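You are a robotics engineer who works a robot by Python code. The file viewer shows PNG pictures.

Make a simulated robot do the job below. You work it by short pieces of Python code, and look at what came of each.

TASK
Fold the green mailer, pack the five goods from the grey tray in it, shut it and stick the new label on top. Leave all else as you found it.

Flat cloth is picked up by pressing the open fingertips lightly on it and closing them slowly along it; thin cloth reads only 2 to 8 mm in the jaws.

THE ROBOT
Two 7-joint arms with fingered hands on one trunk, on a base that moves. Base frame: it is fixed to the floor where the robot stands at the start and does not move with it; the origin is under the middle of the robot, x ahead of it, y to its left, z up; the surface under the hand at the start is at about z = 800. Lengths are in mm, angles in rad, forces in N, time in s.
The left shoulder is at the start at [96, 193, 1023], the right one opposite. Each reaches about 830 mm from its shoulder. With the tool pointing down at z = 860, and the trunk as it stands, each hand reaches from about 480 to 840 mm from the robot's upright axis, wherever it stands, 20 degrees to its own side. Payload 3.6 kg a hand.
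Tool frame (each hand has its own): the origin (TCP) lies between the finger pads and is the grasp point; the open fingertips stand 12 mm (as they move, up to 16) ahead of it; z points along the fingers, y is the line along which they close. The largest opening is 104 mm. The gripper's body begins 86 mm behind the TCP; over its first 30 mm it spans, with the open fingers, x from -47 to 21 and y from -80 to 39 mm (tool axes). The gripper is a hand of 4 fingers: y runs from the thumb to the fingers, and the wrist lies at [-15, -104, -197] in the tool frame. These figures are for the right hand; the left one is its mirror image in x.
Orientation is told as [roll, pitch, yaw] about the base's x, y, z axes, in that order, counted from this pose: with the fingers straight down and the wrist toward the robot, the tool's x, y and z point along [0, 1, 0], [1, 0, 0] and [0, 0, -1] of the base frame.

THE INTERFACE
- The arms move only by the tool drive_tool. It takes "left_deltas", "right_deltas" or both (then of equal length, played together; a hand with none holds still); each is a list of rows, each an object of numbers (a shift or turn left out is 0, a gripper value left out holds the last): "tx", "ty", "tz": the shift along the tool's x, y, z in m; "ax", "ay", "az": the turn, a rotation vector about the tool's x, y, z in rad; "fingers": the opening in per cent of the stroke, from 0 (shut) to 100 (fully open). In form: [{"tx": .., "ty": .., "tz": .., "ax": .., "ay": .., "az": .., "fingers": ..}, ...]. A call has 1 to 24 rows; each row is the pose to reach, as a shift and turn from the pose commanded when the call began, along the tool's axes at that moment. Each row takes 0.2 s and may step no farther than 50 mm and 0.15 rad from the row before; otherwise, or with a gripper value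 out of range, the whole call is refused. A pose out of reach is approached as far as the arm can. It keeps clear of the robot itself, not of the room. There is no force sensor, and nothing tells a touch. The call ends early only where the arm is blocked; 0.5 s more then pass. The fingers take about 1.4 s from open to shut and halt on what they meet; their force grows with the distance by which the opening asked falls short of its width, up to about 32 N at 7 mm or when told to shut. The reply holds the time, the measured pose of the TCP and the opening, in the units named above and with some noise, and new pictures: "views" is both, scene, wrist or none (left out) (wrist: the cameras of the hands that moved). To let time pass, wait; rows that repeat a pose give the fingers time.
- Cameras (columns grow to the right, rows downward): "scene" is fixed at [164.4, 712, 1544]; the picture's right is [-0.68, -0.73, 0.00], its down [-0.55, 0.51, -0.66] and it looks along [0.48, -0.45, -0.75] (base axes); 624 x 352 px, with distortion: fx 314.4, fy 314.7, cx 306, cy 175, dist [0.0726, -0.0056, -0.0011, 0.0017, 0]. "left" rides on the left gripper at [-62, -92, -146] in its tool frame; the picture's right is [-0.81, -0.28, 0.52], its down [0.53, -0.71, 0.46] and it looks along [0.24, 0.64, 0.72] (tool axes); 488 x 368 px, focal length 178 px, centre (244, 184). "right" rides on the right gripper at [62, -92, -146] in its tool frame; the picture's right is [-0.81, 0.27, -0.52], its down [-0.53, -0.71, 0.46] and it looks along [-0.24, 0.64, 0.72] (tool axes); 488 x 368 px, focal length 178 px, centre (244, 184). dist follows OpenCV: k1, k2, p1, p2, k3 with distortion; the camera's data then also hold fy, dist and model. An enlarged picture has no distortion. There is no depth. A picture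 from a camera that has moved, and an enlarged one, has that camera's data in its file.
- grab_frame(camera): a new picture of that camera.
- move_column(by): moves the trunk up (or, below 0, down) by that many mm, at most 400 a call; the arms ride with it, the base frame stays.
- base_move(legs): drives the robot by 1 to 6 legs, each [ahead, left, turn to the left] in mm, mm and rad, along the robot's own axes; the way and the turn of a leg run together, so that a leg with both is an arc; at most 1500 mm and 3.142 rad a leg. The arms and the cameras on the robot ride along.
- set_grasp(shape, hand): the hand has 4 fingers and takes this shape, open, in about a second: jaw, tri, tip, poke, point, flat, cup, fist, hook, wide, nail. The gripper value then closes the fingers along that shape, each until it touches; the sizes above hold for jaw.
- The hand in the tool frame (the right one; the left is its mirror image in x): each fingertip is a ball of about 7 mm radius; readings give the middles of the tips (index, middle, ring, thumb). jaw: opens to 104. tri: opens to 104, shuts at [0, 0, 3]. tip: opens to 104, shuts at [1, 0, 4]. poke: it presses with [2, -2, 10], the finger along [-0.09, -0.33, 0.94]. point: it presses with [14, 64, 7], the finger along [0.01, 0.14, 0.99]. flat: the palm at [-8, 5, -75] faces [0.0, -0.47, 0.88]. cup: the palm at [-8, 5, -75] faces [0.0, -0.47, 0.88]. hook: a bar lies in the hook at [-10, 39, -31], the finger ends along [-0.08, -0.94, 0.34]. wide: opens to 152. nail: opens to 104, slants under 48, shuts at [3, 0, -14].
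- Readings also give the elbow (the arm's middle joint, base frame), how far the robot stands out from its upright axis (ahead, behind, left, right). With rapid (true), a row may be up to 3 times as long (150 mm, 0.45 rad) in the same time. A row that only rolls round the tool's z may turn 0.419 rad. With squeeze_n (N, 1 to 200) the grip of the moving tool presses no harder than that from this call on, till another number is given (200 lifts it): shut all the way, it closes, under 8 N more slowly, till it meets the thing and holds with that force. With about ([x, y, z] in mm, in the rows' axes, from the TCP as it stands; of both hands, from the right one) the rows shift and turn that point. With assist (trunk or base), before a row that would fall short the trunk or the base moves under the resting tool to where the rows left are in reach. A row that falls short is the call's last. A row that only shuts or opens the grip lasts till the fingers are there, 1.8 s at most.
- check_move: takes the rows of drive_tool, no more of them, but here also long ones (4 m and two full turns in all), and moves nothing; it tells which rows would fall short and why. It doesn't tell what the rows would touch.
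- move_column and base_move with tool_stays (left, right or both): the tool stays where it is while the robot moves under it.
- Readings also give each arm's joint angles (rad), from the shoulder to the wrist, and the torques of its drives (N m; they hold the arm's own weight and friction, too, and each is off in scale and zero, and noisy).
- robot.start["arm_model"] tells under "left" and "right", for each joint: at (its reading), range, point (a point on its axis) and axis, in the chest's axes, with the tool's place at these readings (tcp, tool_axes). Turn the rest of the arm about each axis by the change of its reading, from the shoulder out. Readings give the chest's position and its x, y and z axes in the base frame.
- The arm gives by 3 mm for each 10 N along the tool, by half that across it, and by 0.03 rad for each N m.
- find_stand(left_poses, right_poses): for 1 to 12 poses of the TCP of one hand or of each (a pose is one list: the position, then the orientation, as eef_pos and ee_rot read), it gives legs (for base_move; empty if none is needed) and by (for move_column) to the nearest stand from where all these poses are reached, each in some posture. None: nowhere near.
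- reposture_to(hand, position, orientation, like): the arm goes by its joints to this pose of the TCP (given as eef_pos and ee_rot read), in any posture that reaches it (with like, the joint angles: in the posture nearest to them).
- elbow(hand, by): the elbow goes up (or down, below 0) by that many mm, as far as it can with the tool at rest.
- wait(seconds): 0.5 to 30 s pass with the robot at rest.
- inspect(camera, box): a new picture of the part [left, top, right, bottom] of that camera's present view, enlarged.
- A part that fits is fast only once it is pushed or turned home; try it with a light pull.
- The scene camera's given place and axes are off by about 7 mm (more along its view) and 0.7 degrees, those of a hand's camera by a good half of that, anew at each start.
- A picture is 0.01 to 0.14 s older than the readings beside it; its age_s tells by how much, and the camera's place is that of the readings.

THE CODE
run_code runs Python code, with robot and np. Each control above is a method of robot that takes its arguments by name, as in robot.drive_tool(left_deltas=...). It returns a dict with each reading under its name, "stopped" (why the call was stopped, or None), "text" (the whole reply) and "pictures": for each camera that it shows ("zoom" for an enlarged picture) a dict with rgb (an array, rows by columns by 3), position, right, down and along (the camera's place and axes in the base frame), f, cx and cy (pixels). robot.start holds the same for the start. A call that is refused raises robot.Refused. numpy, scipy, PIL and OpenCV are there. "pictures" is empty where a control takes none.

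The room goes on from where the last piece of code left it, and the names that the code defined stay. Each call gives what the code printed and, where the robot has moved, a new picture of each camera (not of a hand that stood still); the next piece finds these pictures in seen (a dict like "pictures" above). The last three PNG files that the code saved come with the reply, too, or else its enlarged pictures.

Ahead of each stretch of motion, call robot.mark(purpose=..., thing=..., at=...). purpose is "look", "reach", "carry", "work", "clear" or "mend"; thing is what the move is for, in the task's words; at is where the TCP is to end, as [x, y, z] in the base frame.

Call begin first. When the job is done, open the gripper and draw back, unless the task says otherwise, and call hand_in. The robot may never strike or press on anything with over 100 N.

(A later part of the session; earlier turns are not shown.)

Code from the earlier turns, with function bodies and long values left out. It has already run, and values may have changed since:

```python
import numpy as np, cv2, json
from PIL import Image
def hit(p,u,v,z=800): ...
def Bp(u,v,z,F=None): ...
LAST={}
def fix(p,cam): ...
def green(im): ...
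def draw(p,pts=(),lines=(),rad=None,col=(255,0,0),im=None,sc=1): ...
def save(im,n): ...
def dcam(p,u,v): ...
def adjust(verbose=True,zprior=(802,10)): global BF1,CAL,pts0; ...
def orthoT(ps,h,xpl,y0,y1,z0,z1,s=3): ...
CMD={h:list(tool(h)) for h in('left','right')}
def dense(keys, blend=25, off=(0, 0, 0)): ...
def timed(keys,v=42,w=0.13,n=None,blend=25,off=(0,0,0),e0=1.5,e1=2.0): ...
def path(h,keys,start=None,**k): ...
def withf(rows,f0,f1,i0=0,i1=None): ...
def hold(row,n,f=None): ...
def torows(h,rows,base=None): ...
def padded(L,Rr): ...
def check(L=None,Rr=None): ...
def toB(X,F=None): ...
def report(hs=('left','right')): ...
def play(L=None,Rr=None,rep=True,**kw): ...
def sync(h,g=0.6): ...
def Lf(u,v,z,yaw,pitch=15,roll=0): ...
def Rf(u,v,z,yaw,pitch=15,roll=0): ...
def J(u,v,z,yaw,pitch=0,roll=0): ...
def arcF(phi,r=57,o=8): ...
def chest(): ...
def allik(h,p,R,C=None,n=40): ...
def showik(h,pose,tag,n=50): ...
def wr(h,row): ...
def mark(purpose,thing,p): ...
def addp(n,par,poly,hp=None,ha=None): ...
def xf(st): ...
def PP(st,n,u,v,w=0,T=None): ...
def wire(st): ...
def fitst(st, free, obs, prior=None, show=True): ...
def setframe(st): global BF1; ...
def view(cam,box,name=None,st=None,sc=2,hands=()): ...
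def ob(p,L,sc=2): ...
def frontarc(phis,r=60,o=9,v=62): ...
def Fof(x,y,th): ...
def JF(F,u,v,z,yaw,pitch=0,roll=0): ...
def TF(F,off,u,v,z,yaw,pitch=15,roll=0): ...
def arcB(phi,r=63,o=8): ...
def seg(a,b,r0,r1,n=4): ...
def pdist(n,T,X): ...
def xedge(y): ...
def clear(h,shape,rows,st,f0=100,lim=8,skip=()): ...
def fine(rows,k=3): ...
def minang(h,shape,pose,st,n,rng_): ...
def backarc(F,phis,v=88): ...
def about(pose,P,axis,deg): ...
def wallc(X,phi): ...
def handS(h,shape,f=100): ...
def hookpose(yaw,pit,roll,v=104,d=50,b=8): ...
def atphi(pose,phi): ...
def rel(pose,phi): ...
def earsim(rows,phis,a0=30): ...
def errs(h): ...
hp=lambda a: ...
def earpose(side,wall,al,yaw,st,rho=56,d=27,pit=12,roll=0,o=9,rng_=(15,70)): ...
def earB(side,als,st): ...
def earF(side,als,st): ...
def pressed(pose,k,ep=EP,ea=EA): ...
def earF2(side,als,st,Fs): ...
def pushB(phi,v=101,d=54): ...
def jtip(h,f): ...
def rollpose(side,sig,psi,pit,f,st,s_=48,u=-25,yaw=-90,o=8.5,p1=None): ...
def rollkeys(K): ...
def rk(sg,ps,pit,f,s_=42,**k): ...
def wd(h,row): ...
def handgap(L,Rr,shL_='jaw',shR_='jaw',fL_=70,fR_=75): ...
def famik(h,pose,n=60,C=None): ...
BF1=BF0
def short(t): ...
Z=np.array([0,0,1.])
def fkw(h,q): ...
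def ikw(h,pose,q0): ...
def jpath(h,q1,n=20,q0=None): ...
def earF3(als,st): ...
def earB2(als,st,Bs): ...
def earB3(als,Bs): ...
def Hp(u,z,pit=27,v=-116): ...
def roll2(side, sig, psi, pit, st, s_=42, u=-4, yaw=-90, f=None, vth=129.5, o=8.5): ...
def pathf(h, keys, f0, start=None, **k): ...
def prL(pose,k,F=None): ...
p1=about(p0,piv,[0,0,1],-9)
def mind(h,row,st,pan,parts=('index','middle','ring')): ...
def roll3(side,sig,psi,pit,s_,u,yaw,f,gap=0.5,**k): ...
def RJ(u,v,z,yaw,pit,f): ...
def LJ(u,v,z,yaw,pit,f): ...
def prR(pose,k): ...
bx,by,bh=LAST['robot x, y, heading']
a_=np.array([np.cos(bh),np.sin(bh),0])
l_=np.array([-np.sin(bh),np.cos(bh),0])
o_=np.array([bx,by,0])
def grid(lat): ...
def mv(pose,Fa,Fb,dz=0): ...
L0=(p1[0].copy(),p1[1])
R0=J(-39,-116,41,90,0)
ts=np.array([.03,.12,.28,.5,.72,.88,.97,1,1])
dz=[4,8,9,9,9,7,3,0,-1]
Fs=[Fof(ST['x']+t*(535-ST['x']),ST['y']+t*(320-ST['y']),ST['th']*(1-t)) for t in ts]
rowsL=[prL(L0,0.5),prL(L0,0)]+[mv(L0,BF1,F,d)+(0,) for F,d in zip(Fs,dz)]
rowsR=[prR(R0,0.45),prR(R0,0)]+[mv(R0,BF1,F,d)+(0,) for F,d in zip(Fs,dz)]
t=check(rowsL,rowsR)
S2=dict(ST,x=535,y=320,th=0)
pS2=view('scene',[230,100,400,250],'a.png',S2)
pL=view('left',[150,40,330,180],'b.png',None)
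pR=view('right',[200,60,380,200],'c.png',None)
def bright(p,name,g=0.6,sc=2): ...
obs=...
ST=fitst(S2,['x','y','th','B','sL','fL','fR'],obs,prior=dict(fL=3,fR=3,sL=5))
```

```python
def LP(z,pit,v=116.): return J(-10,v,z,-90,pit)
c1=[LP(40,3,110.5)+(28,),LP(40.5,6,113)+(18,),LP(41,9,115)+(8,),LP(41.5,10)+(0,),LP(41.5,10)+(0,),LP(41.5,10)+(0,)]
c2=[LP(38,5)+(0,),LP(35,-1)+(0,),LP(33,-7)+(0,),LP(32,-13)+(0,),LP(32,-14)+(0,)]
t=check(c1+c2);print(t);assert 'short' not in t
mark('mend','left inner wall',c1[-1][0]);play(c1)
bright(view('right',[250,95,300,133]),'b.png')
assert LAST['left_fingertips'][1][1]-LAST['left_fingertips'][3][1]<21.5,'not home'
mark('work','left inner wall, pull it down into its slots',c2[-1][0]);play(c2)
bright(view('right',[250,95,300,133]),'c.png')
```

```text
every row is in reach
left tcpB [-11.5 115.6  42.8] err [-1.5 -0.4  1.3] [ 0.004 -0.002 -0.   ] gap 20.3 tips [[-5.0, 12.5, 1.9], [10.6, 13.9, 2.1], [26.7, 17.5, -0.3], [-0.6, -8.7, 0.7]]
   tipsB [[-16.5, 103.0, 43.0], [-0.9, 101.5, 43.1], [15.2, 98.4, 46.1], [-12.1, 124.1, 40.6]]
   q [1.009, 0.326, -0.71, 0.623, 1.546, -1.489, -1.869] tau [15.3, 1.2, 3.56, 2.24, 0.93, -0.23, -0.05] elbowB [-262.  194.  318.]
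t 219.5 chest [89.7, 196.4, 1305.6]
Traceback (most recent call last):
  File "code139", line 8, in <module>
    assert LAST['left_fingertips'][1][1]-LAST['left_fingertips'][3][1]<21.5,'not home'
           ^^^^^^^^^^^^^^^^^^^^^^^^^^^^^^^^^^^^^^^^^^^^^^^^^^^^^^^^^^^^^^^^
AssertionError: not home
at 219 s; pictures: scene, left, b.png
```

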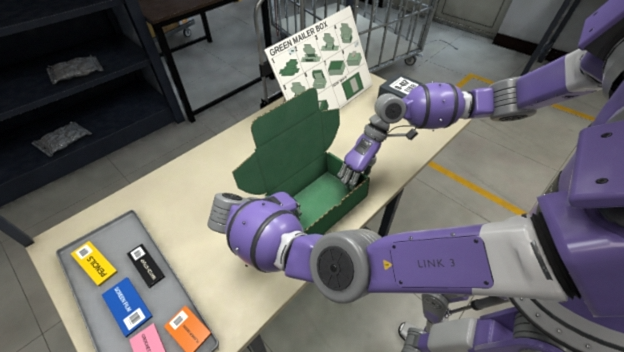

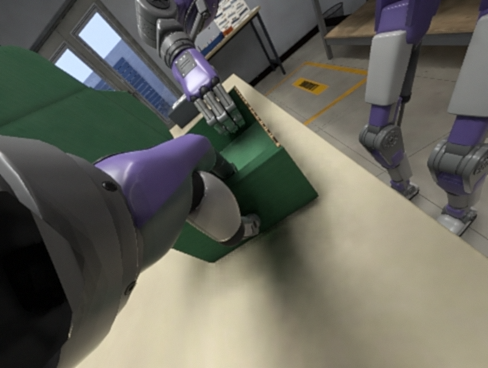

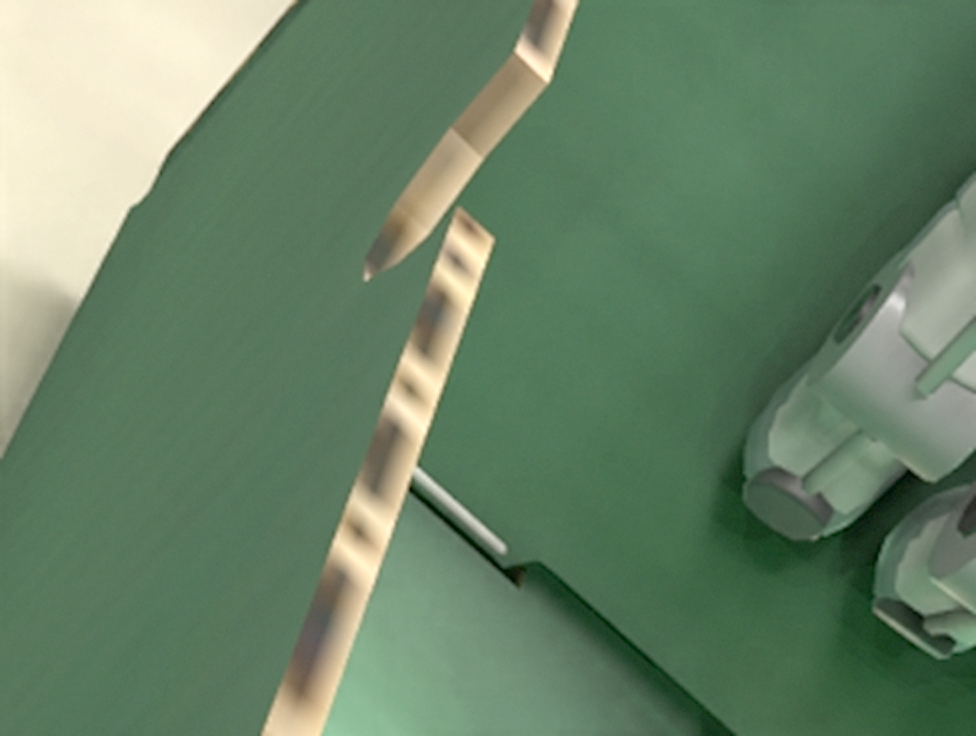

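```python
pS2=view('scene',[230,100,400,250],'a.png',ST)
pL=view('left',[150,40,400,280],'b.png',ST);bright(view('right',[250,95,300,133]),'c.png')
```

```text
at 219 s; pictures: a.png, b.png, c.png
```

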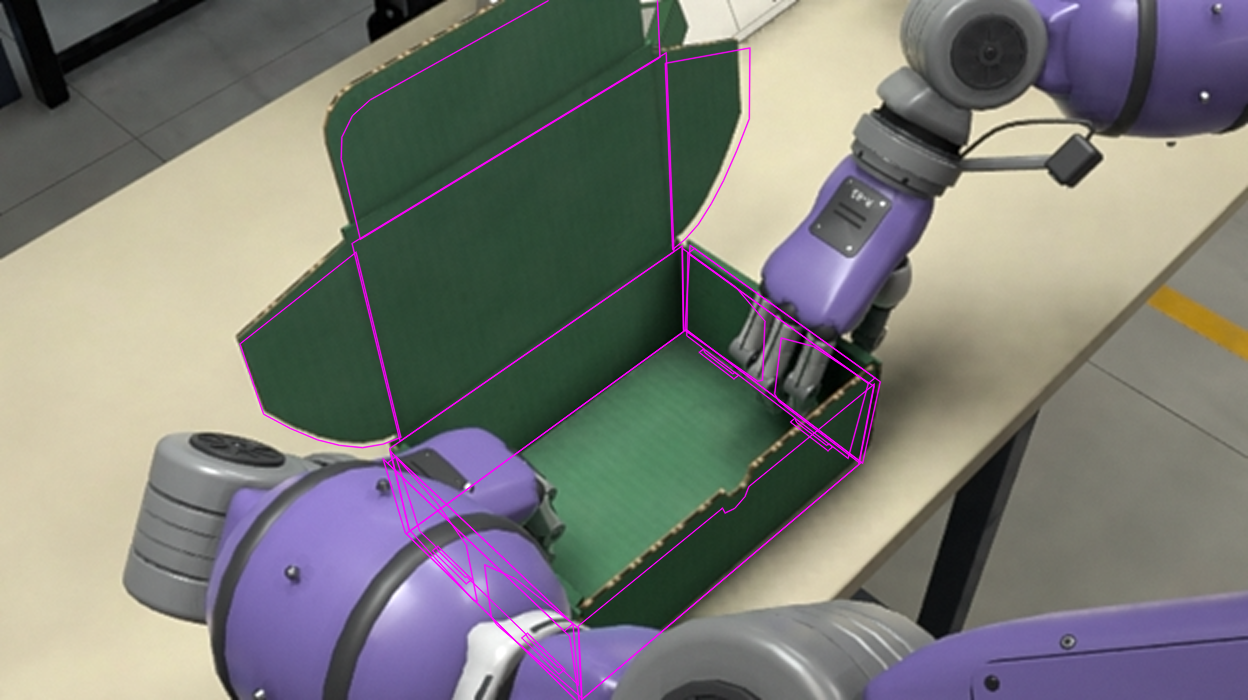

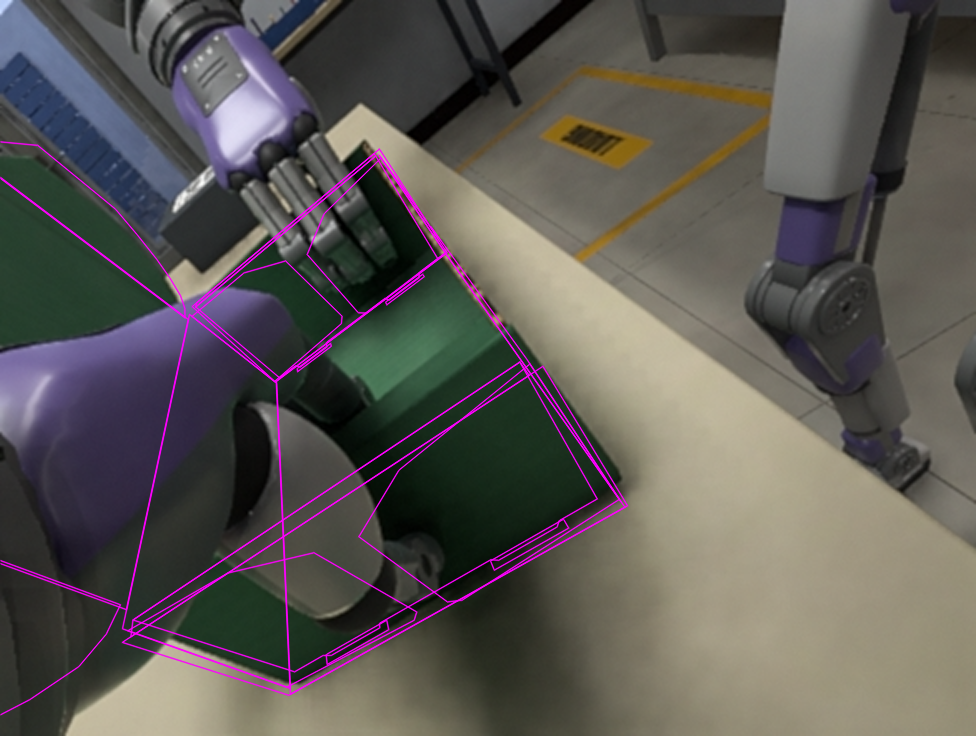

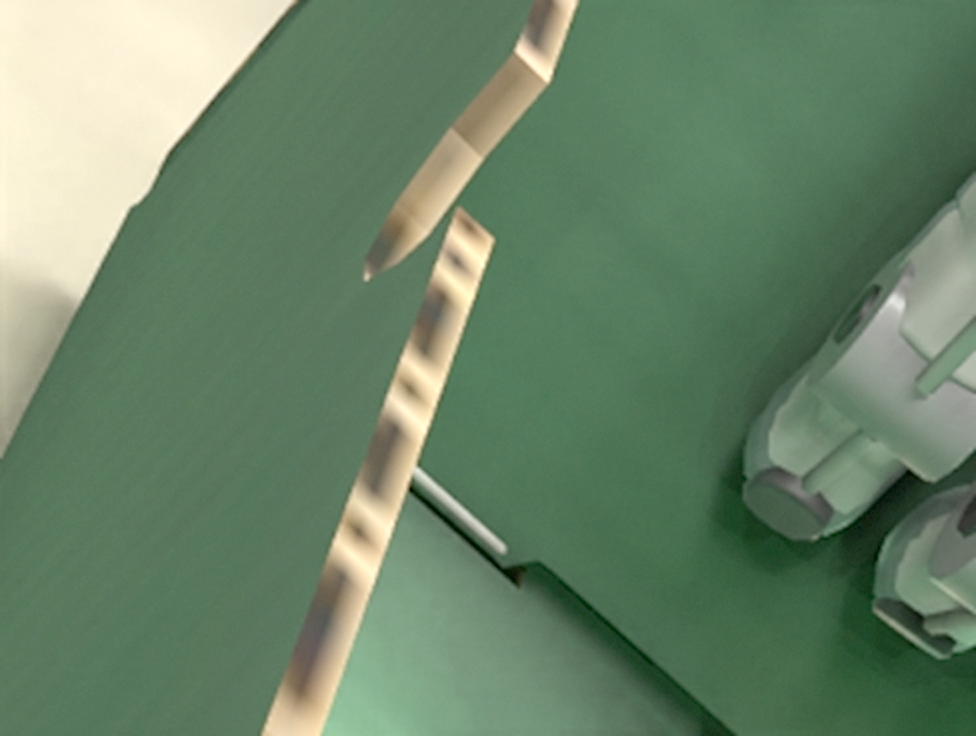

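```python
c2=[LP(38.5,8)+(0,),LP(35,4)+(0,),LP(32,-2)+(0,),LP(30,-8)+(0,),LP(29,-13)+(0,),LP(29,-14)+(0,)]
mark('work','left inner wall, pull it down into its slots',c2[-1][0]);play(c2)
pS2=view('scene',[230,100,400,250],'a.png',ST)
pL=view('left',[150,40,400,280],'b.png',None);bright(view('right',[250,98,300,136]),'c.png')
```

```text
left tcpB [-12.4 111.9  36.9] err [-2.4 -4.1  7.9] [-0.008  0.002 -0.005] gap 10.5 tips [[-4.9, 8.6, 2.5], [12.0, 9.6, 0.5], [27.7, 10.2, -1.2], [-0.1, -10.1, 1.7]]
   tipsB [[-17.4, 104.1, 32.5], [-0.5, 102.6, 34.1], [15.2, 101.6, 35.6], [-12.5, 122.1, 37.6]]
   q [0.972, 0.379, -0.897, 1.025, 1.225, -1.382, -1.445] tau [10.01, 3.42, 2.27, -0.26, -1.1, 0.97, -0.35] elbowB [-275.  204.  307.]
t 221.2 chest [87.8, 195.9, 1306.7]
at 221 s; pictures: scene, left, a.png, b.png, c.png
```

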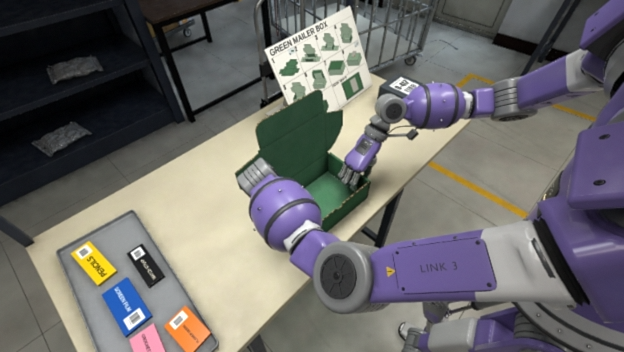

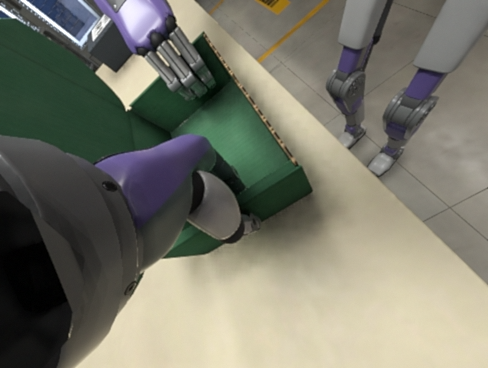

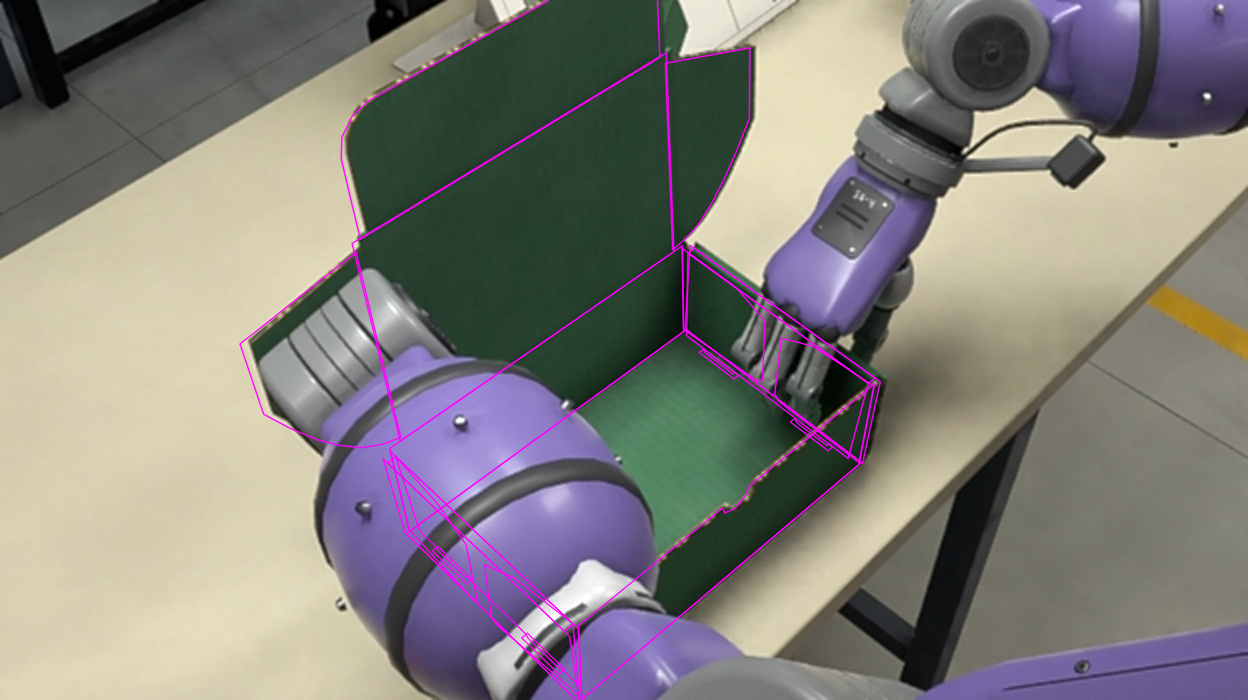

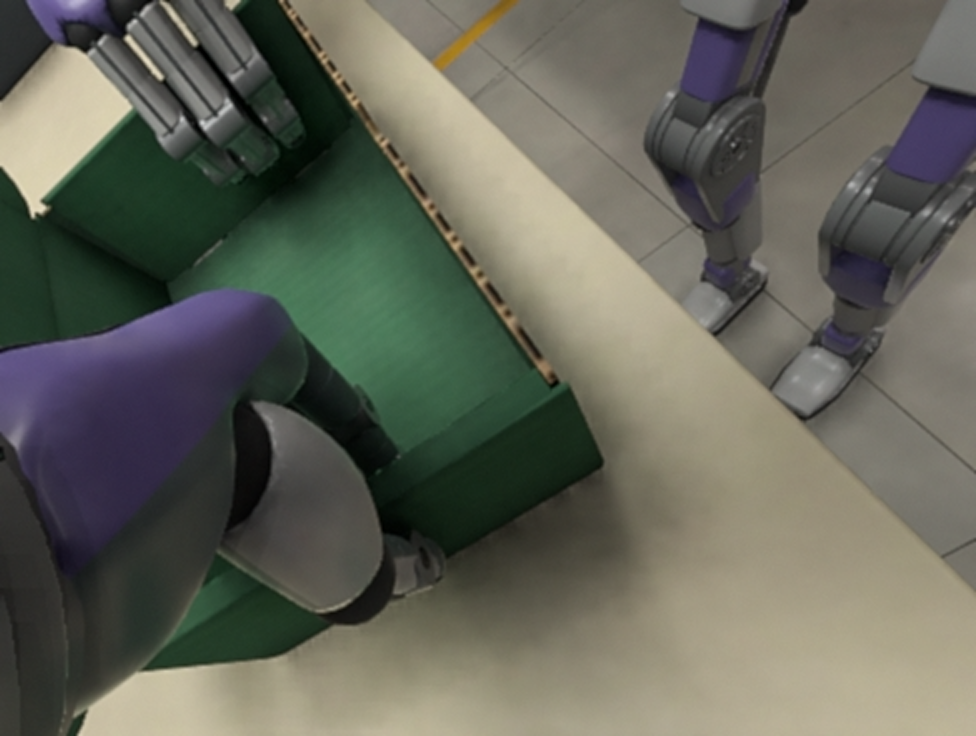

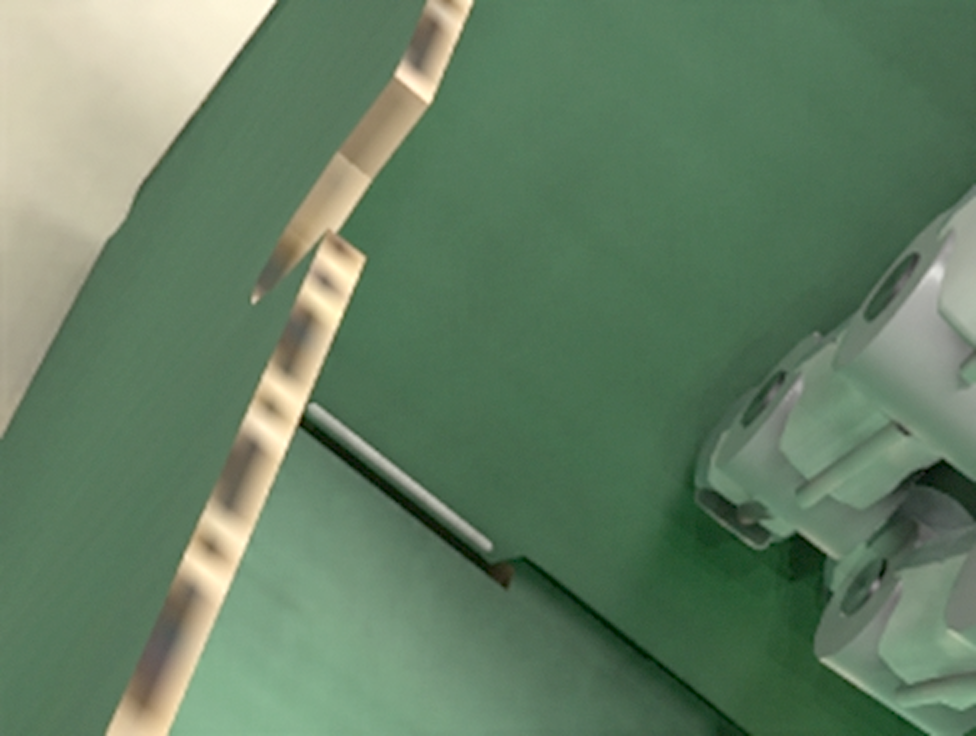

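```python
mark('work','left inner wall, pull it down into its slots',c2[-1][0])
play([LP(29,-14,115)+(0,),LP(29,-14,114)+(0,),LP(29,-14,114)+(0,)],squeeze_n=12)
bright(view('right',[250,98,300,136]),'c.png')
bright(view('left',[250,150,330,210]),'b.png')
```

```text
left tcpB [-11.2 111.3  36.8] err [-1.2 -2.7  7.8] [-0.004  0.    -0.004] gap 11.1 tips [[-6.3, 8.6, 2.1], [10.5, 9.1, 1.1], [27.0, 9.3, -0.6], [-0.2, -10.5, 1.4]]
   tipsB [[-17.5, 103.5, 32.7], [-0.7, 102.7, 33.6], [15.8, 102.0, 35.2], [-11.4, 121.8, 37.9]]
   q [0.972, 0.377, -0.897, 1.025, 1.22, -1.379, -1.44] tau [9.29, 2.1, 2.01, 0.0, -0.68, 0.64, -0.18] elbowB [-275.  204.  307.]
t 222.3 chest [88.1, 196.2, 1306.7]
at 222 s; pictures: scene, c.png, b.png
```

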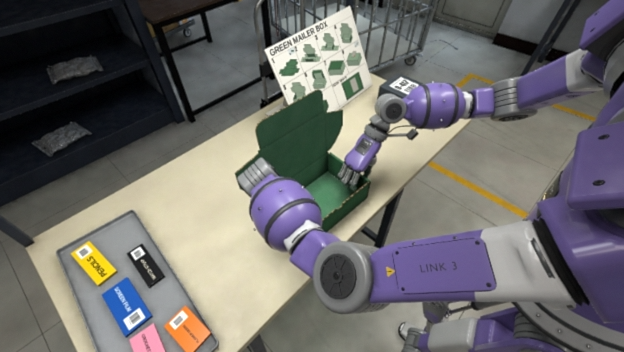

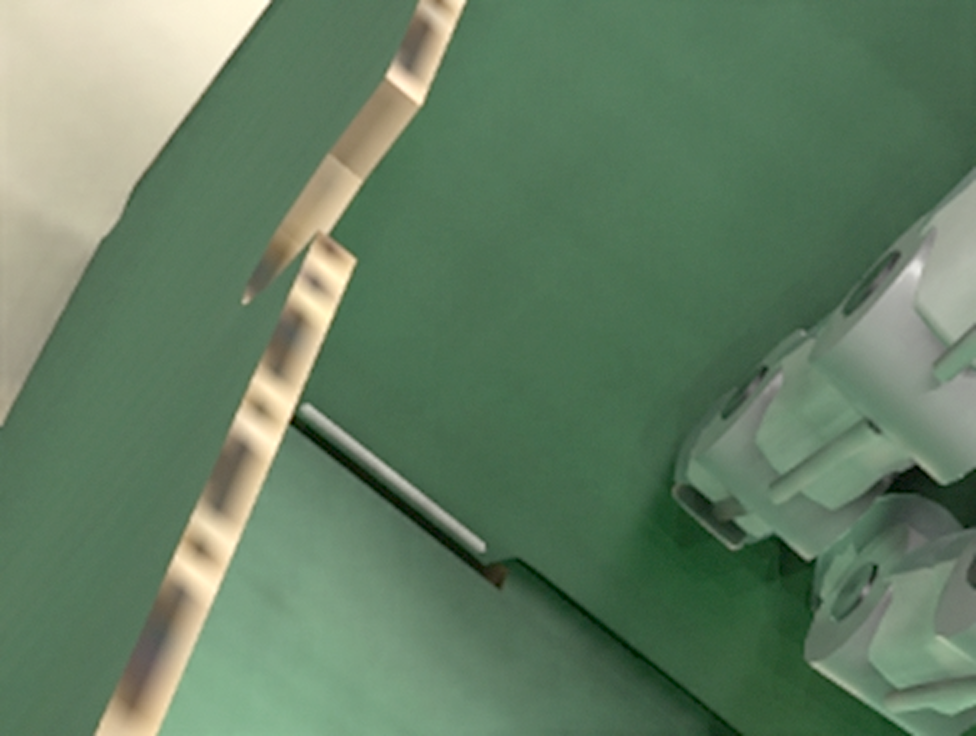

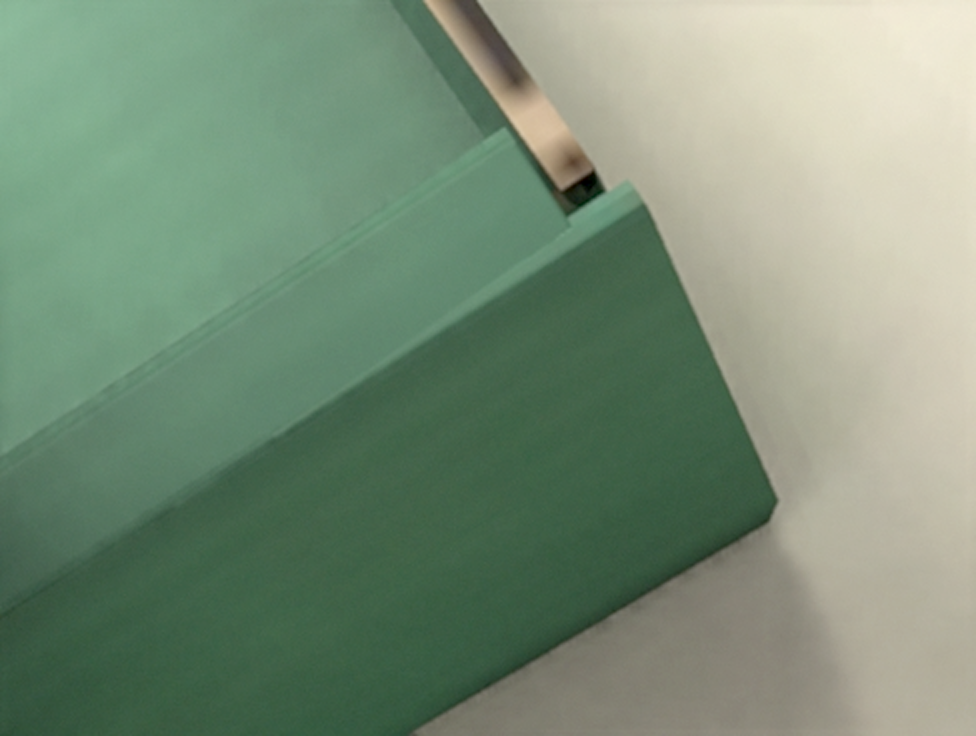

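```python
pA=view('right',[265,60,310,94]);bright(pA,'c.png')
pB=view('left',[185,20,230,54]);bright(pB,'b.png')
pC=view('left',[185,62,245,107]);bright(pC,'a.png')
```

```text
at 222 s; pictures: c.png, b.png, a.png
```

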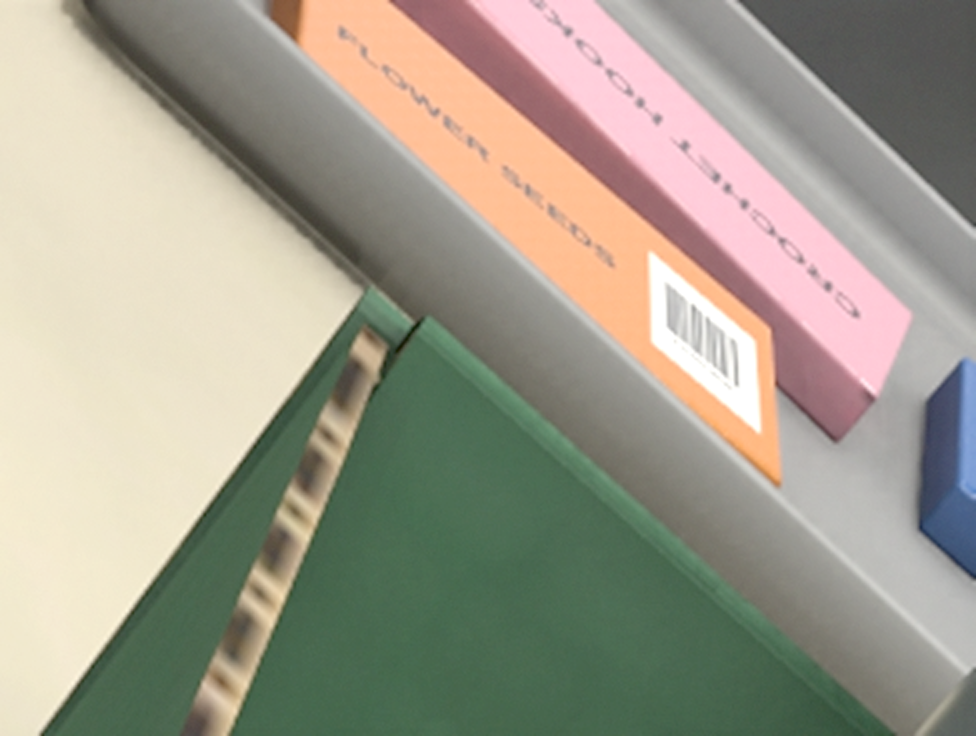

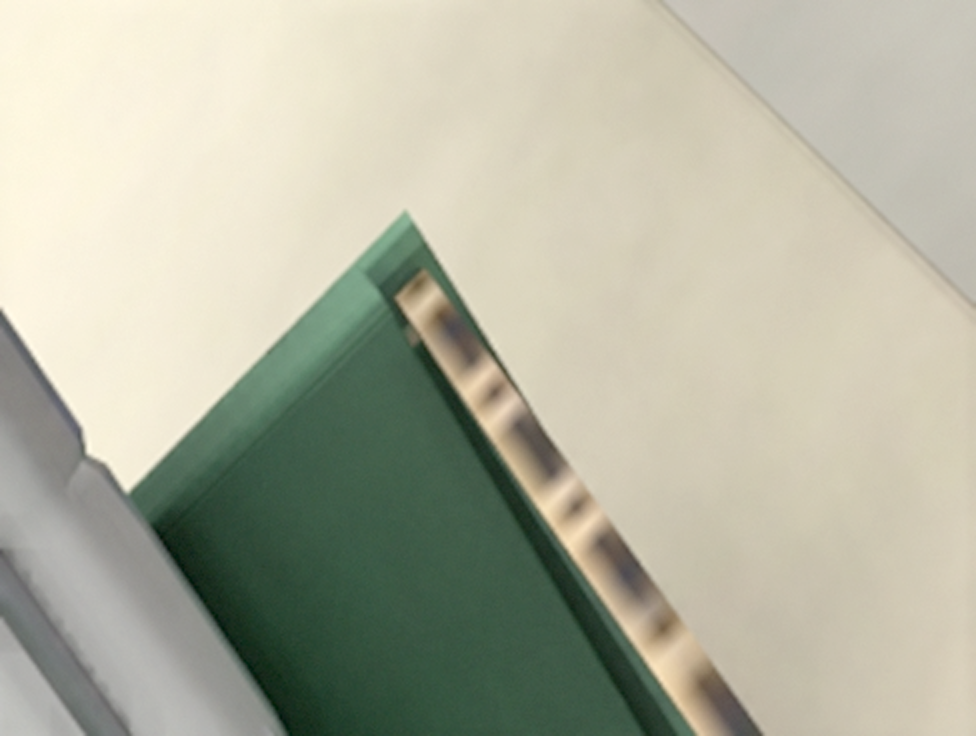

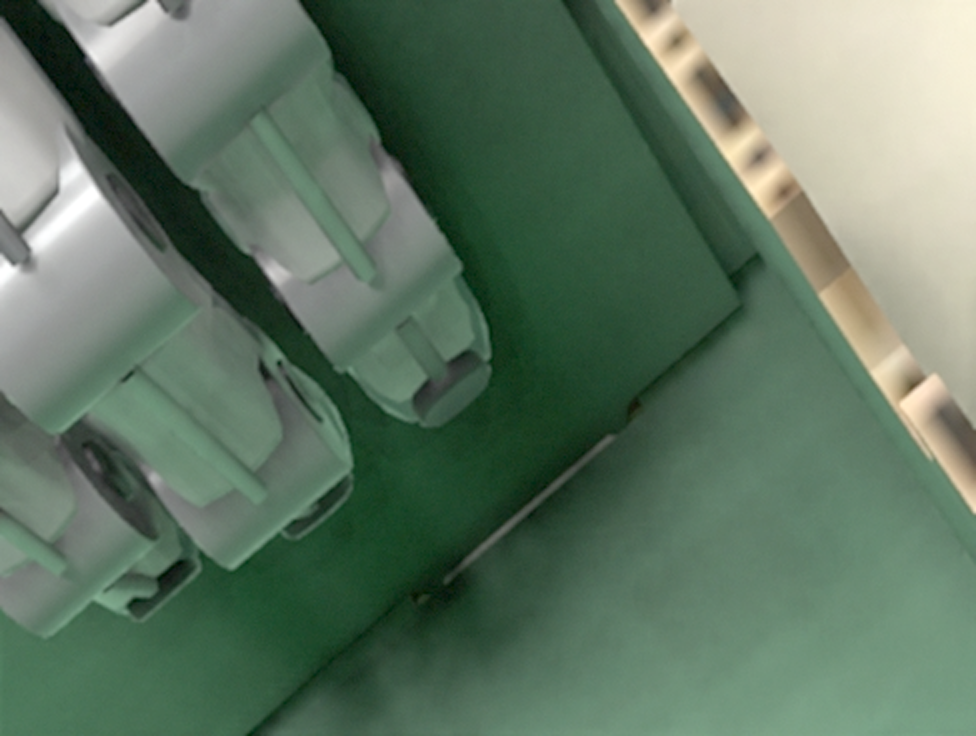

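```python
play([LP(32,-14,112.5)+(0,),LP(35,-14,112)+(0,),LP(36,-14,112)+(0,),LP(36,-14,112)+(0,),LP(36,-14,112)+(0,)],squeeze_n=6)
bright(view('right',[250,98,300,136]),'c.png')
bright(view('right',[265,60,310,94]),'b.png')
```

```text
left tcpB [-10.3 111.   37. ] err [-0.3 -1.   1. ] [-0.001  0.002 -0.004] gap 10.0 tips [[-6.3, 9.6, 3.8], [10.1, 10.1, 2.1], [26.5, 8.7, -0.3], [0.2, -11.4, 2.2]]
   tipsB [[-16.7, 102.6, 31.0], [-0.3, 101.7, 32.5], [16.1, 102.4, 35.1], [-10.1, 122.6, 37.6]]
   q [0.974, 0.379, -0.899, 1.033, 1.216, -1.386, -1.429] tau [15.34, -0.41, 4.45, 1.76, 0.52, 0.25, -0.14] elbowB [-275.  204.  307.]
t 223.6 chest [88.6, 195.6, 1305.7]
at 224 s; pictures: scene, c.png, b.png
```

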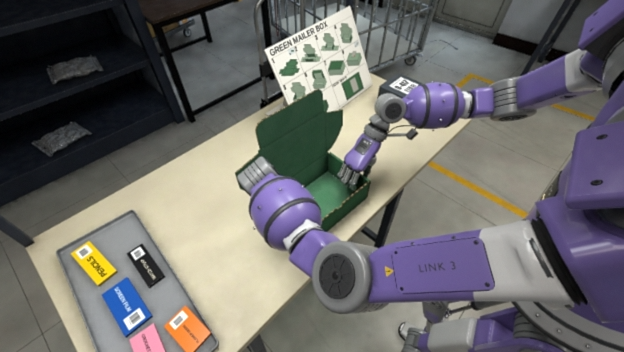

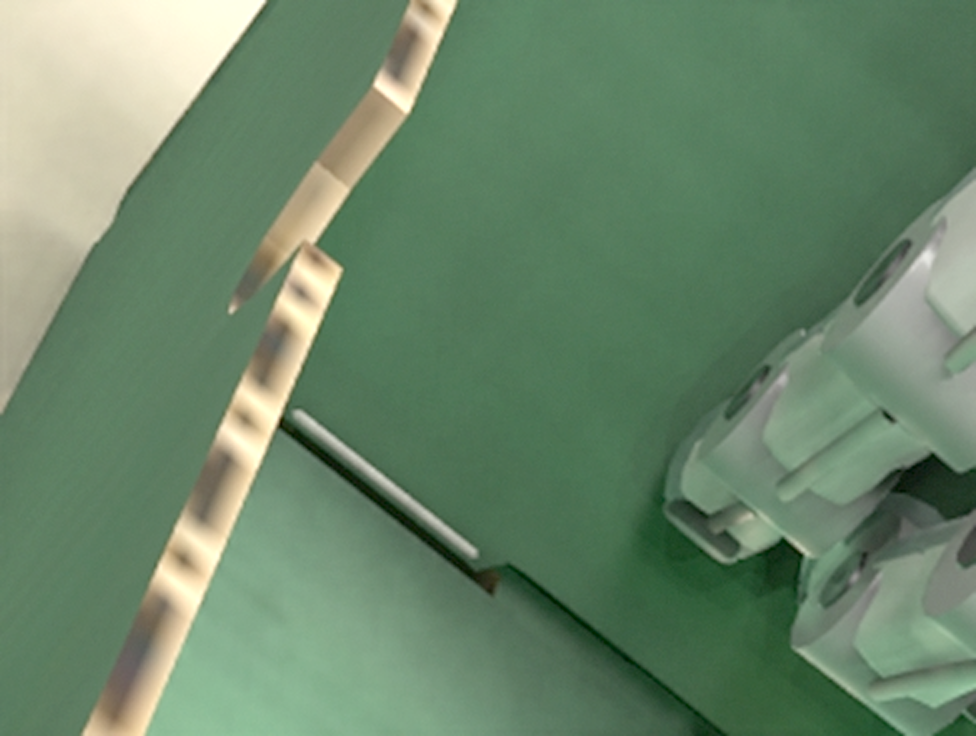

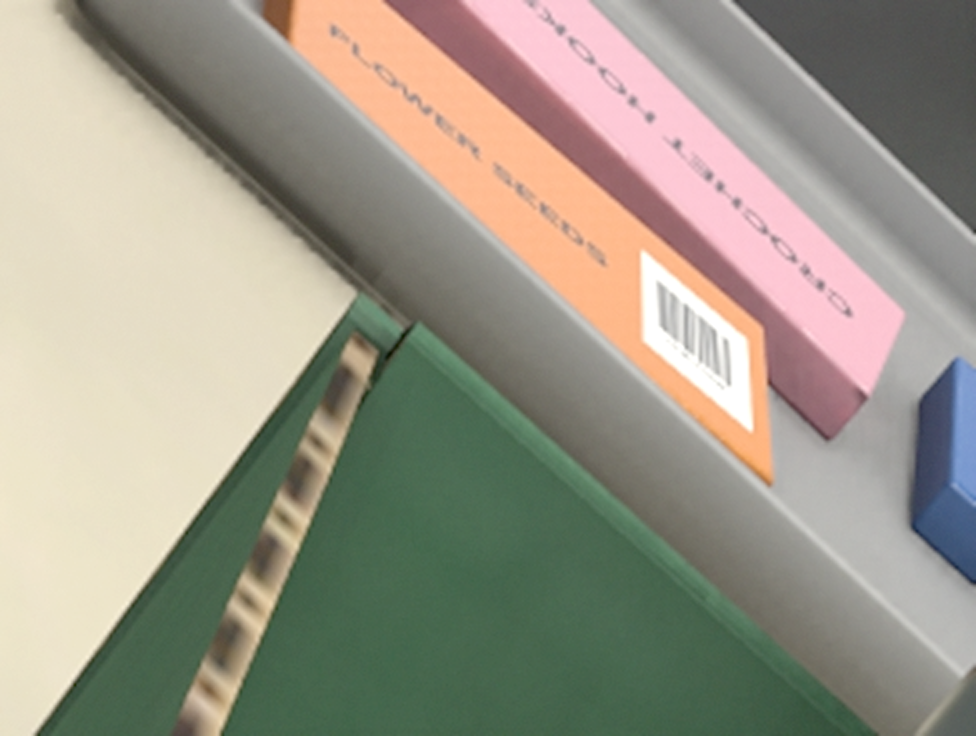

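```python
pA=view('right',[262,118,287,137]);bright(pA,'c.png',g=0.5)
pB=view('right',[250,98,300,136])
print(toB(pB['position']))
for n,(c,r) in dict(near=(493,597),far=(497,571),wallcorner=(510,565),tabtip=(482,570),white=(475,555)).items(): print(n,toB(hit(pB,c/2,r/2,802.5)).round(1))
```

```text
[-100.04318255 -214.30853784  176.36774764]
near [-23.3 109.8   2.5]
far [-23.8 114.5   2.5]
wallcorner [-22.6 117.2   2.5]
tabtip [-25.4 112.8   2.5]
white [-26.7 114.3   2.5]
at 224 s; pictures: c.png
```

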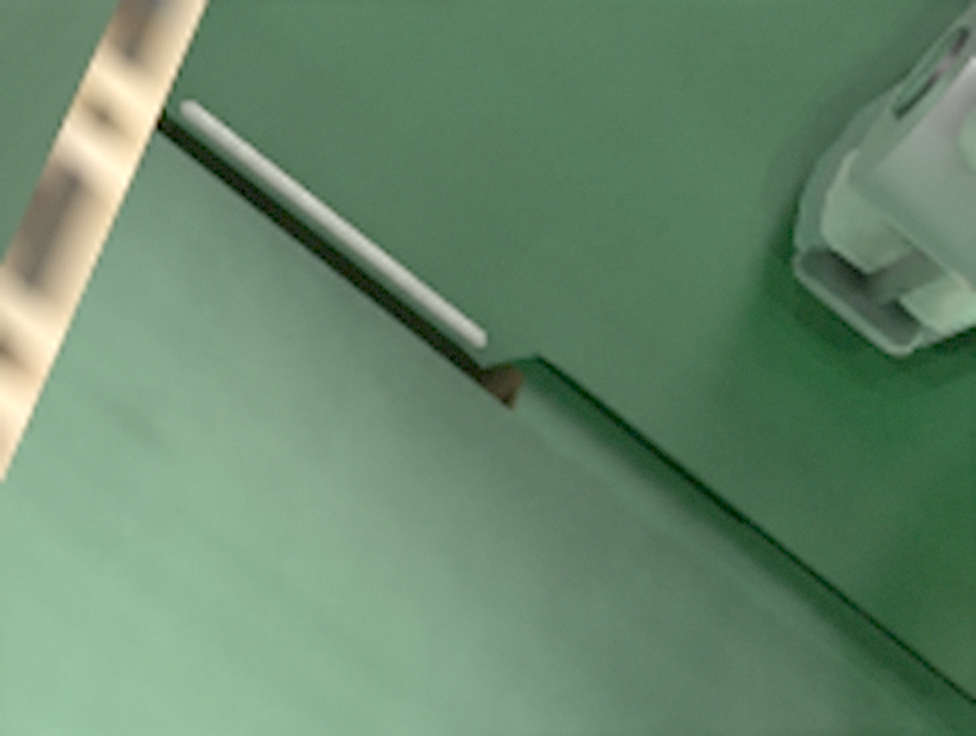

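```python
ST['y']-=2.2;ST['x']+=1.5;ST['sL']=90;setframe(ST)
Lnow=tuple(CMD['left'])+(5,)
def RS(u,v,z,yaw=90,pit=-8,roll=0,f=60,fin=1):
    off=np.array([[6,38.4,3.6],[-11,38.4,4.2]])[fin];off[1]=7+.523*f
    return TF(BF1,off,u,v,z,yaw,pit,roll)+(f,)
for pitL in(-14,0,10):
    Lr=J(-11.5,114,37,-90,pitL)+(5,)
    for u,yaw,pit,roll,fin in((-53,90,-8,0,1),(-53,90,-8,12,1),(-53,90,-8,-12,1),(-53,90,5,-12,1),(-53,90,5,12,1),(-60,70,0,0,0),(-55,0,5,0,0),(-55,20,5,0,0)):
        Rr=RS(u,117,89,yaw,pit,roll,fin=fin);print(pitL,u,yaw,pit,roll,handgap([Lr],[Rr]),toB(Rr[0]+Rr[1]@[-15,-104,-197]).round())
```

```text
-14 -53 90 -8 0 [-8] [-49.   4. 308.]
-14 -53 90 -8 12 [-19] [ -4.   4. 302.]
-14 -53 90 -8 -12 [3] [-95.   4. 304.]
-14 -53 90 5 -12 [4] [-88. -42. 274.]
-14 -53 90 5 12 [-12] [-10. -42. 272.]
-14 -60 70 0 0 [-12] [-89. -24. 290.]
-14 -55 0 5 0 [15] [-214.   96.  276.]
-14 -55 20 5 0 [4] [-198.   43.  276.]
0 -53 90 -8 0 [-7] [-49.   4. 308.]
0 -53 90 -8 12 [-17] [ -4.   4. 302.]
0 -53 90 -8 -12 [1] [-95.   4. 304.]
0 -53 90 5 -12 [1] [-88. -42. 274.]
0 -53 90 5 12 [-13] [-10. -42. 272.]
0 -60 70 0 0 [-11] [-89. -24. 290.]
0 -55 0 5 0 [15] [-214.   96.  276.]
0 -55 20 5 0 [5] [-198.   43.  276.]
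10 -53 90 -8 0 [-3] [-49.   4. 308.]
10 -53 90 -8 12 [-9] [ -4.   4. 302.]
10 -53 90 -8 -12 [1] [-95.   4. 304.]
10 -53 90 5 -12 [0] [-88. -42. 274.]
10 -53 90 5 12 [-13] [-10. -42. 272.]
10 -60 70 0 0 [-14] [-89. -24. 290.]
10 -55 0 5 0 [15] [-214.   96.  276.]
10 -55 20 5 0 [10] [-198.   43.  276.]
at 224 s; pictures: none, as the robot has not moved
```

```python
for pitL in(-14,0,8):
    Lr=J(-11.5,114,37,-90,pitL)+(5,)
    print(pitL,[(pit,roll,handgap([Lr],[RS(-66,115,89,90,pit,roll)])[0]) for pit in(-5,5) for roll in(0,-5,-10)])
print(toB(CMD['right'][0]))
kk=[J(-38,-124,100,90,0),RS(-30,-116,112,90,-5),RS(-30,-116,90,90,-5),RS(-30,-116,112,90,-5),RS(-72,20,125,90,0,-5),RS(-66,115,110,90,0,-5),RS(-66,115,80,90,0,-5)]
print(check([J(-11.5,112,37,-90,0)+(None,)]*7,[k[:2]+(60,) for k in kk]))
```

```text
-14 [(-5, 0, 4), (-5, -5, 9), (-5, -10, 15), (5, 0, 6), (5, -5, 11), (5, -10, 15)]
0 [(-5, 0, 5), (-5, -5, 9), (-5, -10, 12), (5, 0, 7), (5, -5, 9), (5, -10, 12)]
8 [(-5, 0, 7), (-5, -5, 10), (-5, -10, 12), (5, 0, 6), (5, -5, 9), (5, -10, 11)]
[ -40.03112508 -127.06262527   40.        ]
every row is in reach
at 224 s; pictures: scene
```

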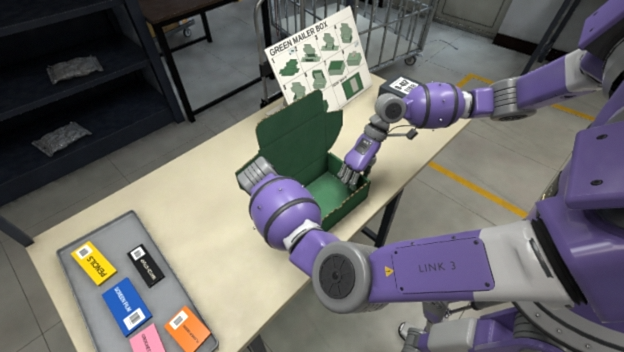

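```python
pS2=view('scene',[310,145,400,250],'a.png',ST)
pL=view('left',[140,20,330,210],'b.png',ST)
pR=view('right',[190,60,380,280],'c.png',ST)
```

```text
at 224 s; pictures: a.png, b.png, c.png
```

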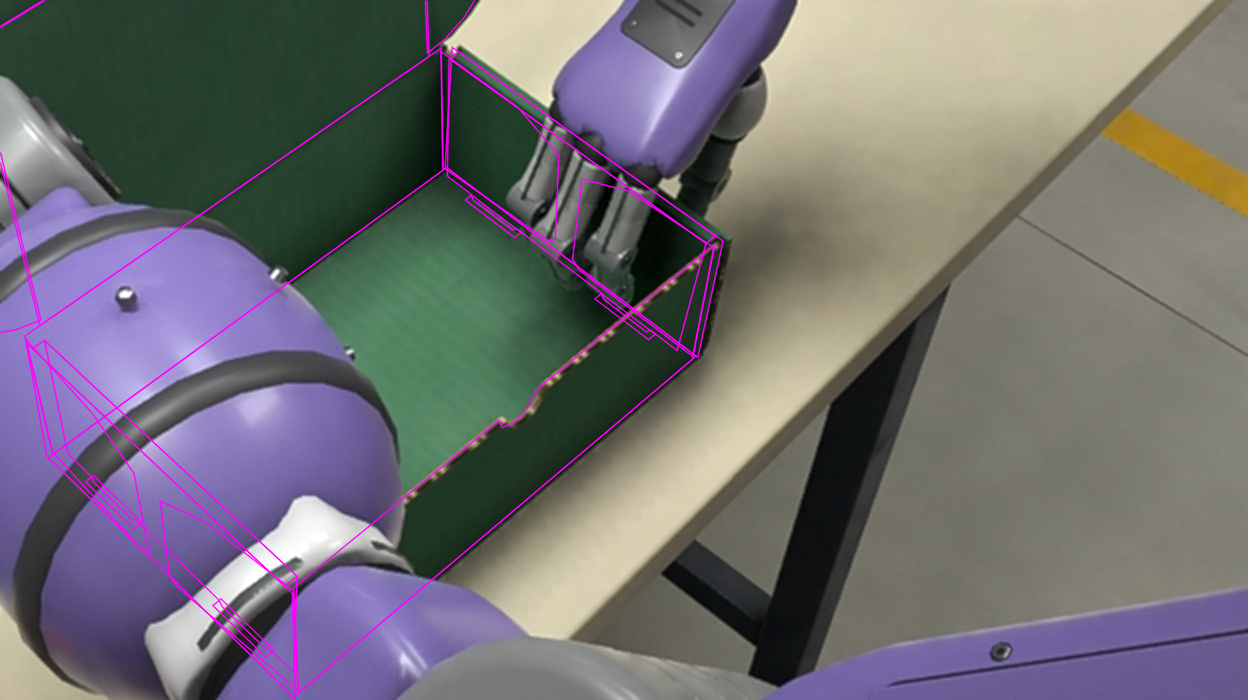

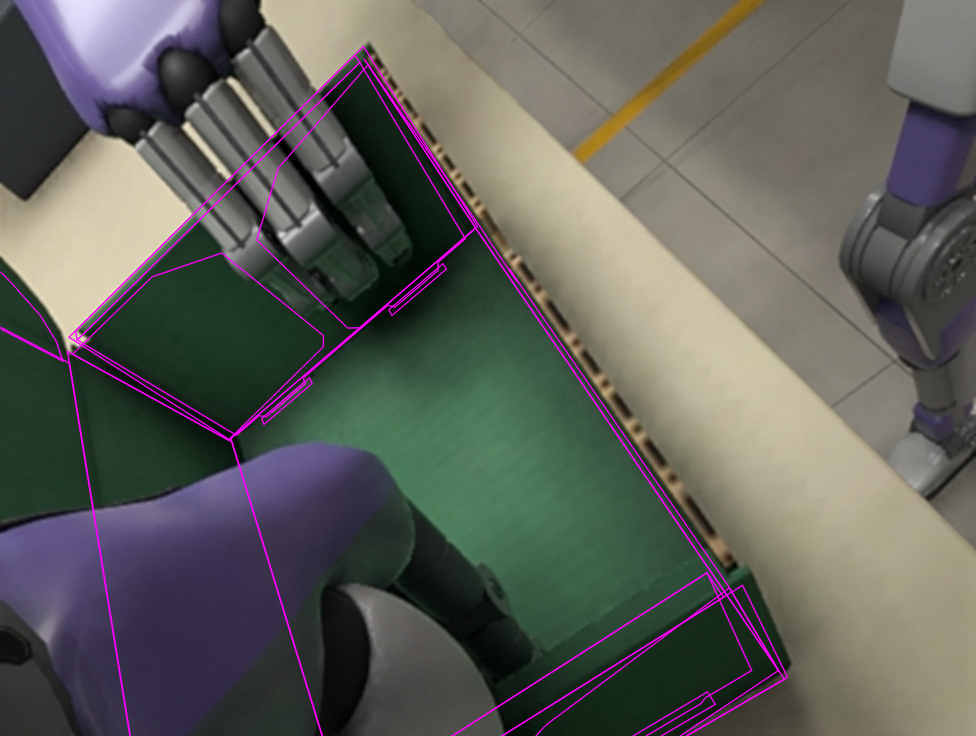

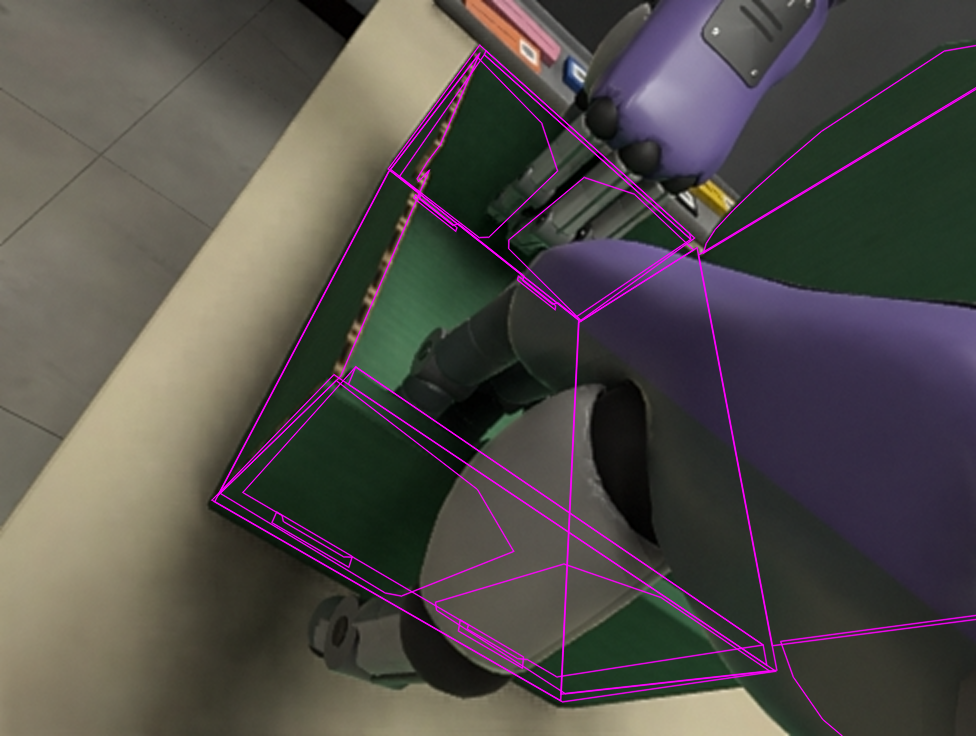

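```python
pa=view('right',[235,150,285,188]);bright(pa,'c.png')
pb=view('left',[262,150,312,188]);bright(pb,'b.png')
for p,nm in((pa,'c2'),(pb,'b2')):
    s=-1 if p is pa else 1
    im=np.array(Image.open('c.png' if p is pa else 'b.png'))
    im=draw(p,lines=[[Bp(-80,s*v,83),Bp(-30,s*v,83)] for v in(110,115,120,125)]+[[Bp(u,s*108,83),Bp(u,s*127,83)] for u in(-75,-65)],im=im,sc=2,col=(255,255,0));save(im,'c.png' if p is pa else 'b.png')
```

```text
at 224 s; pictures: c.png, b.png
```

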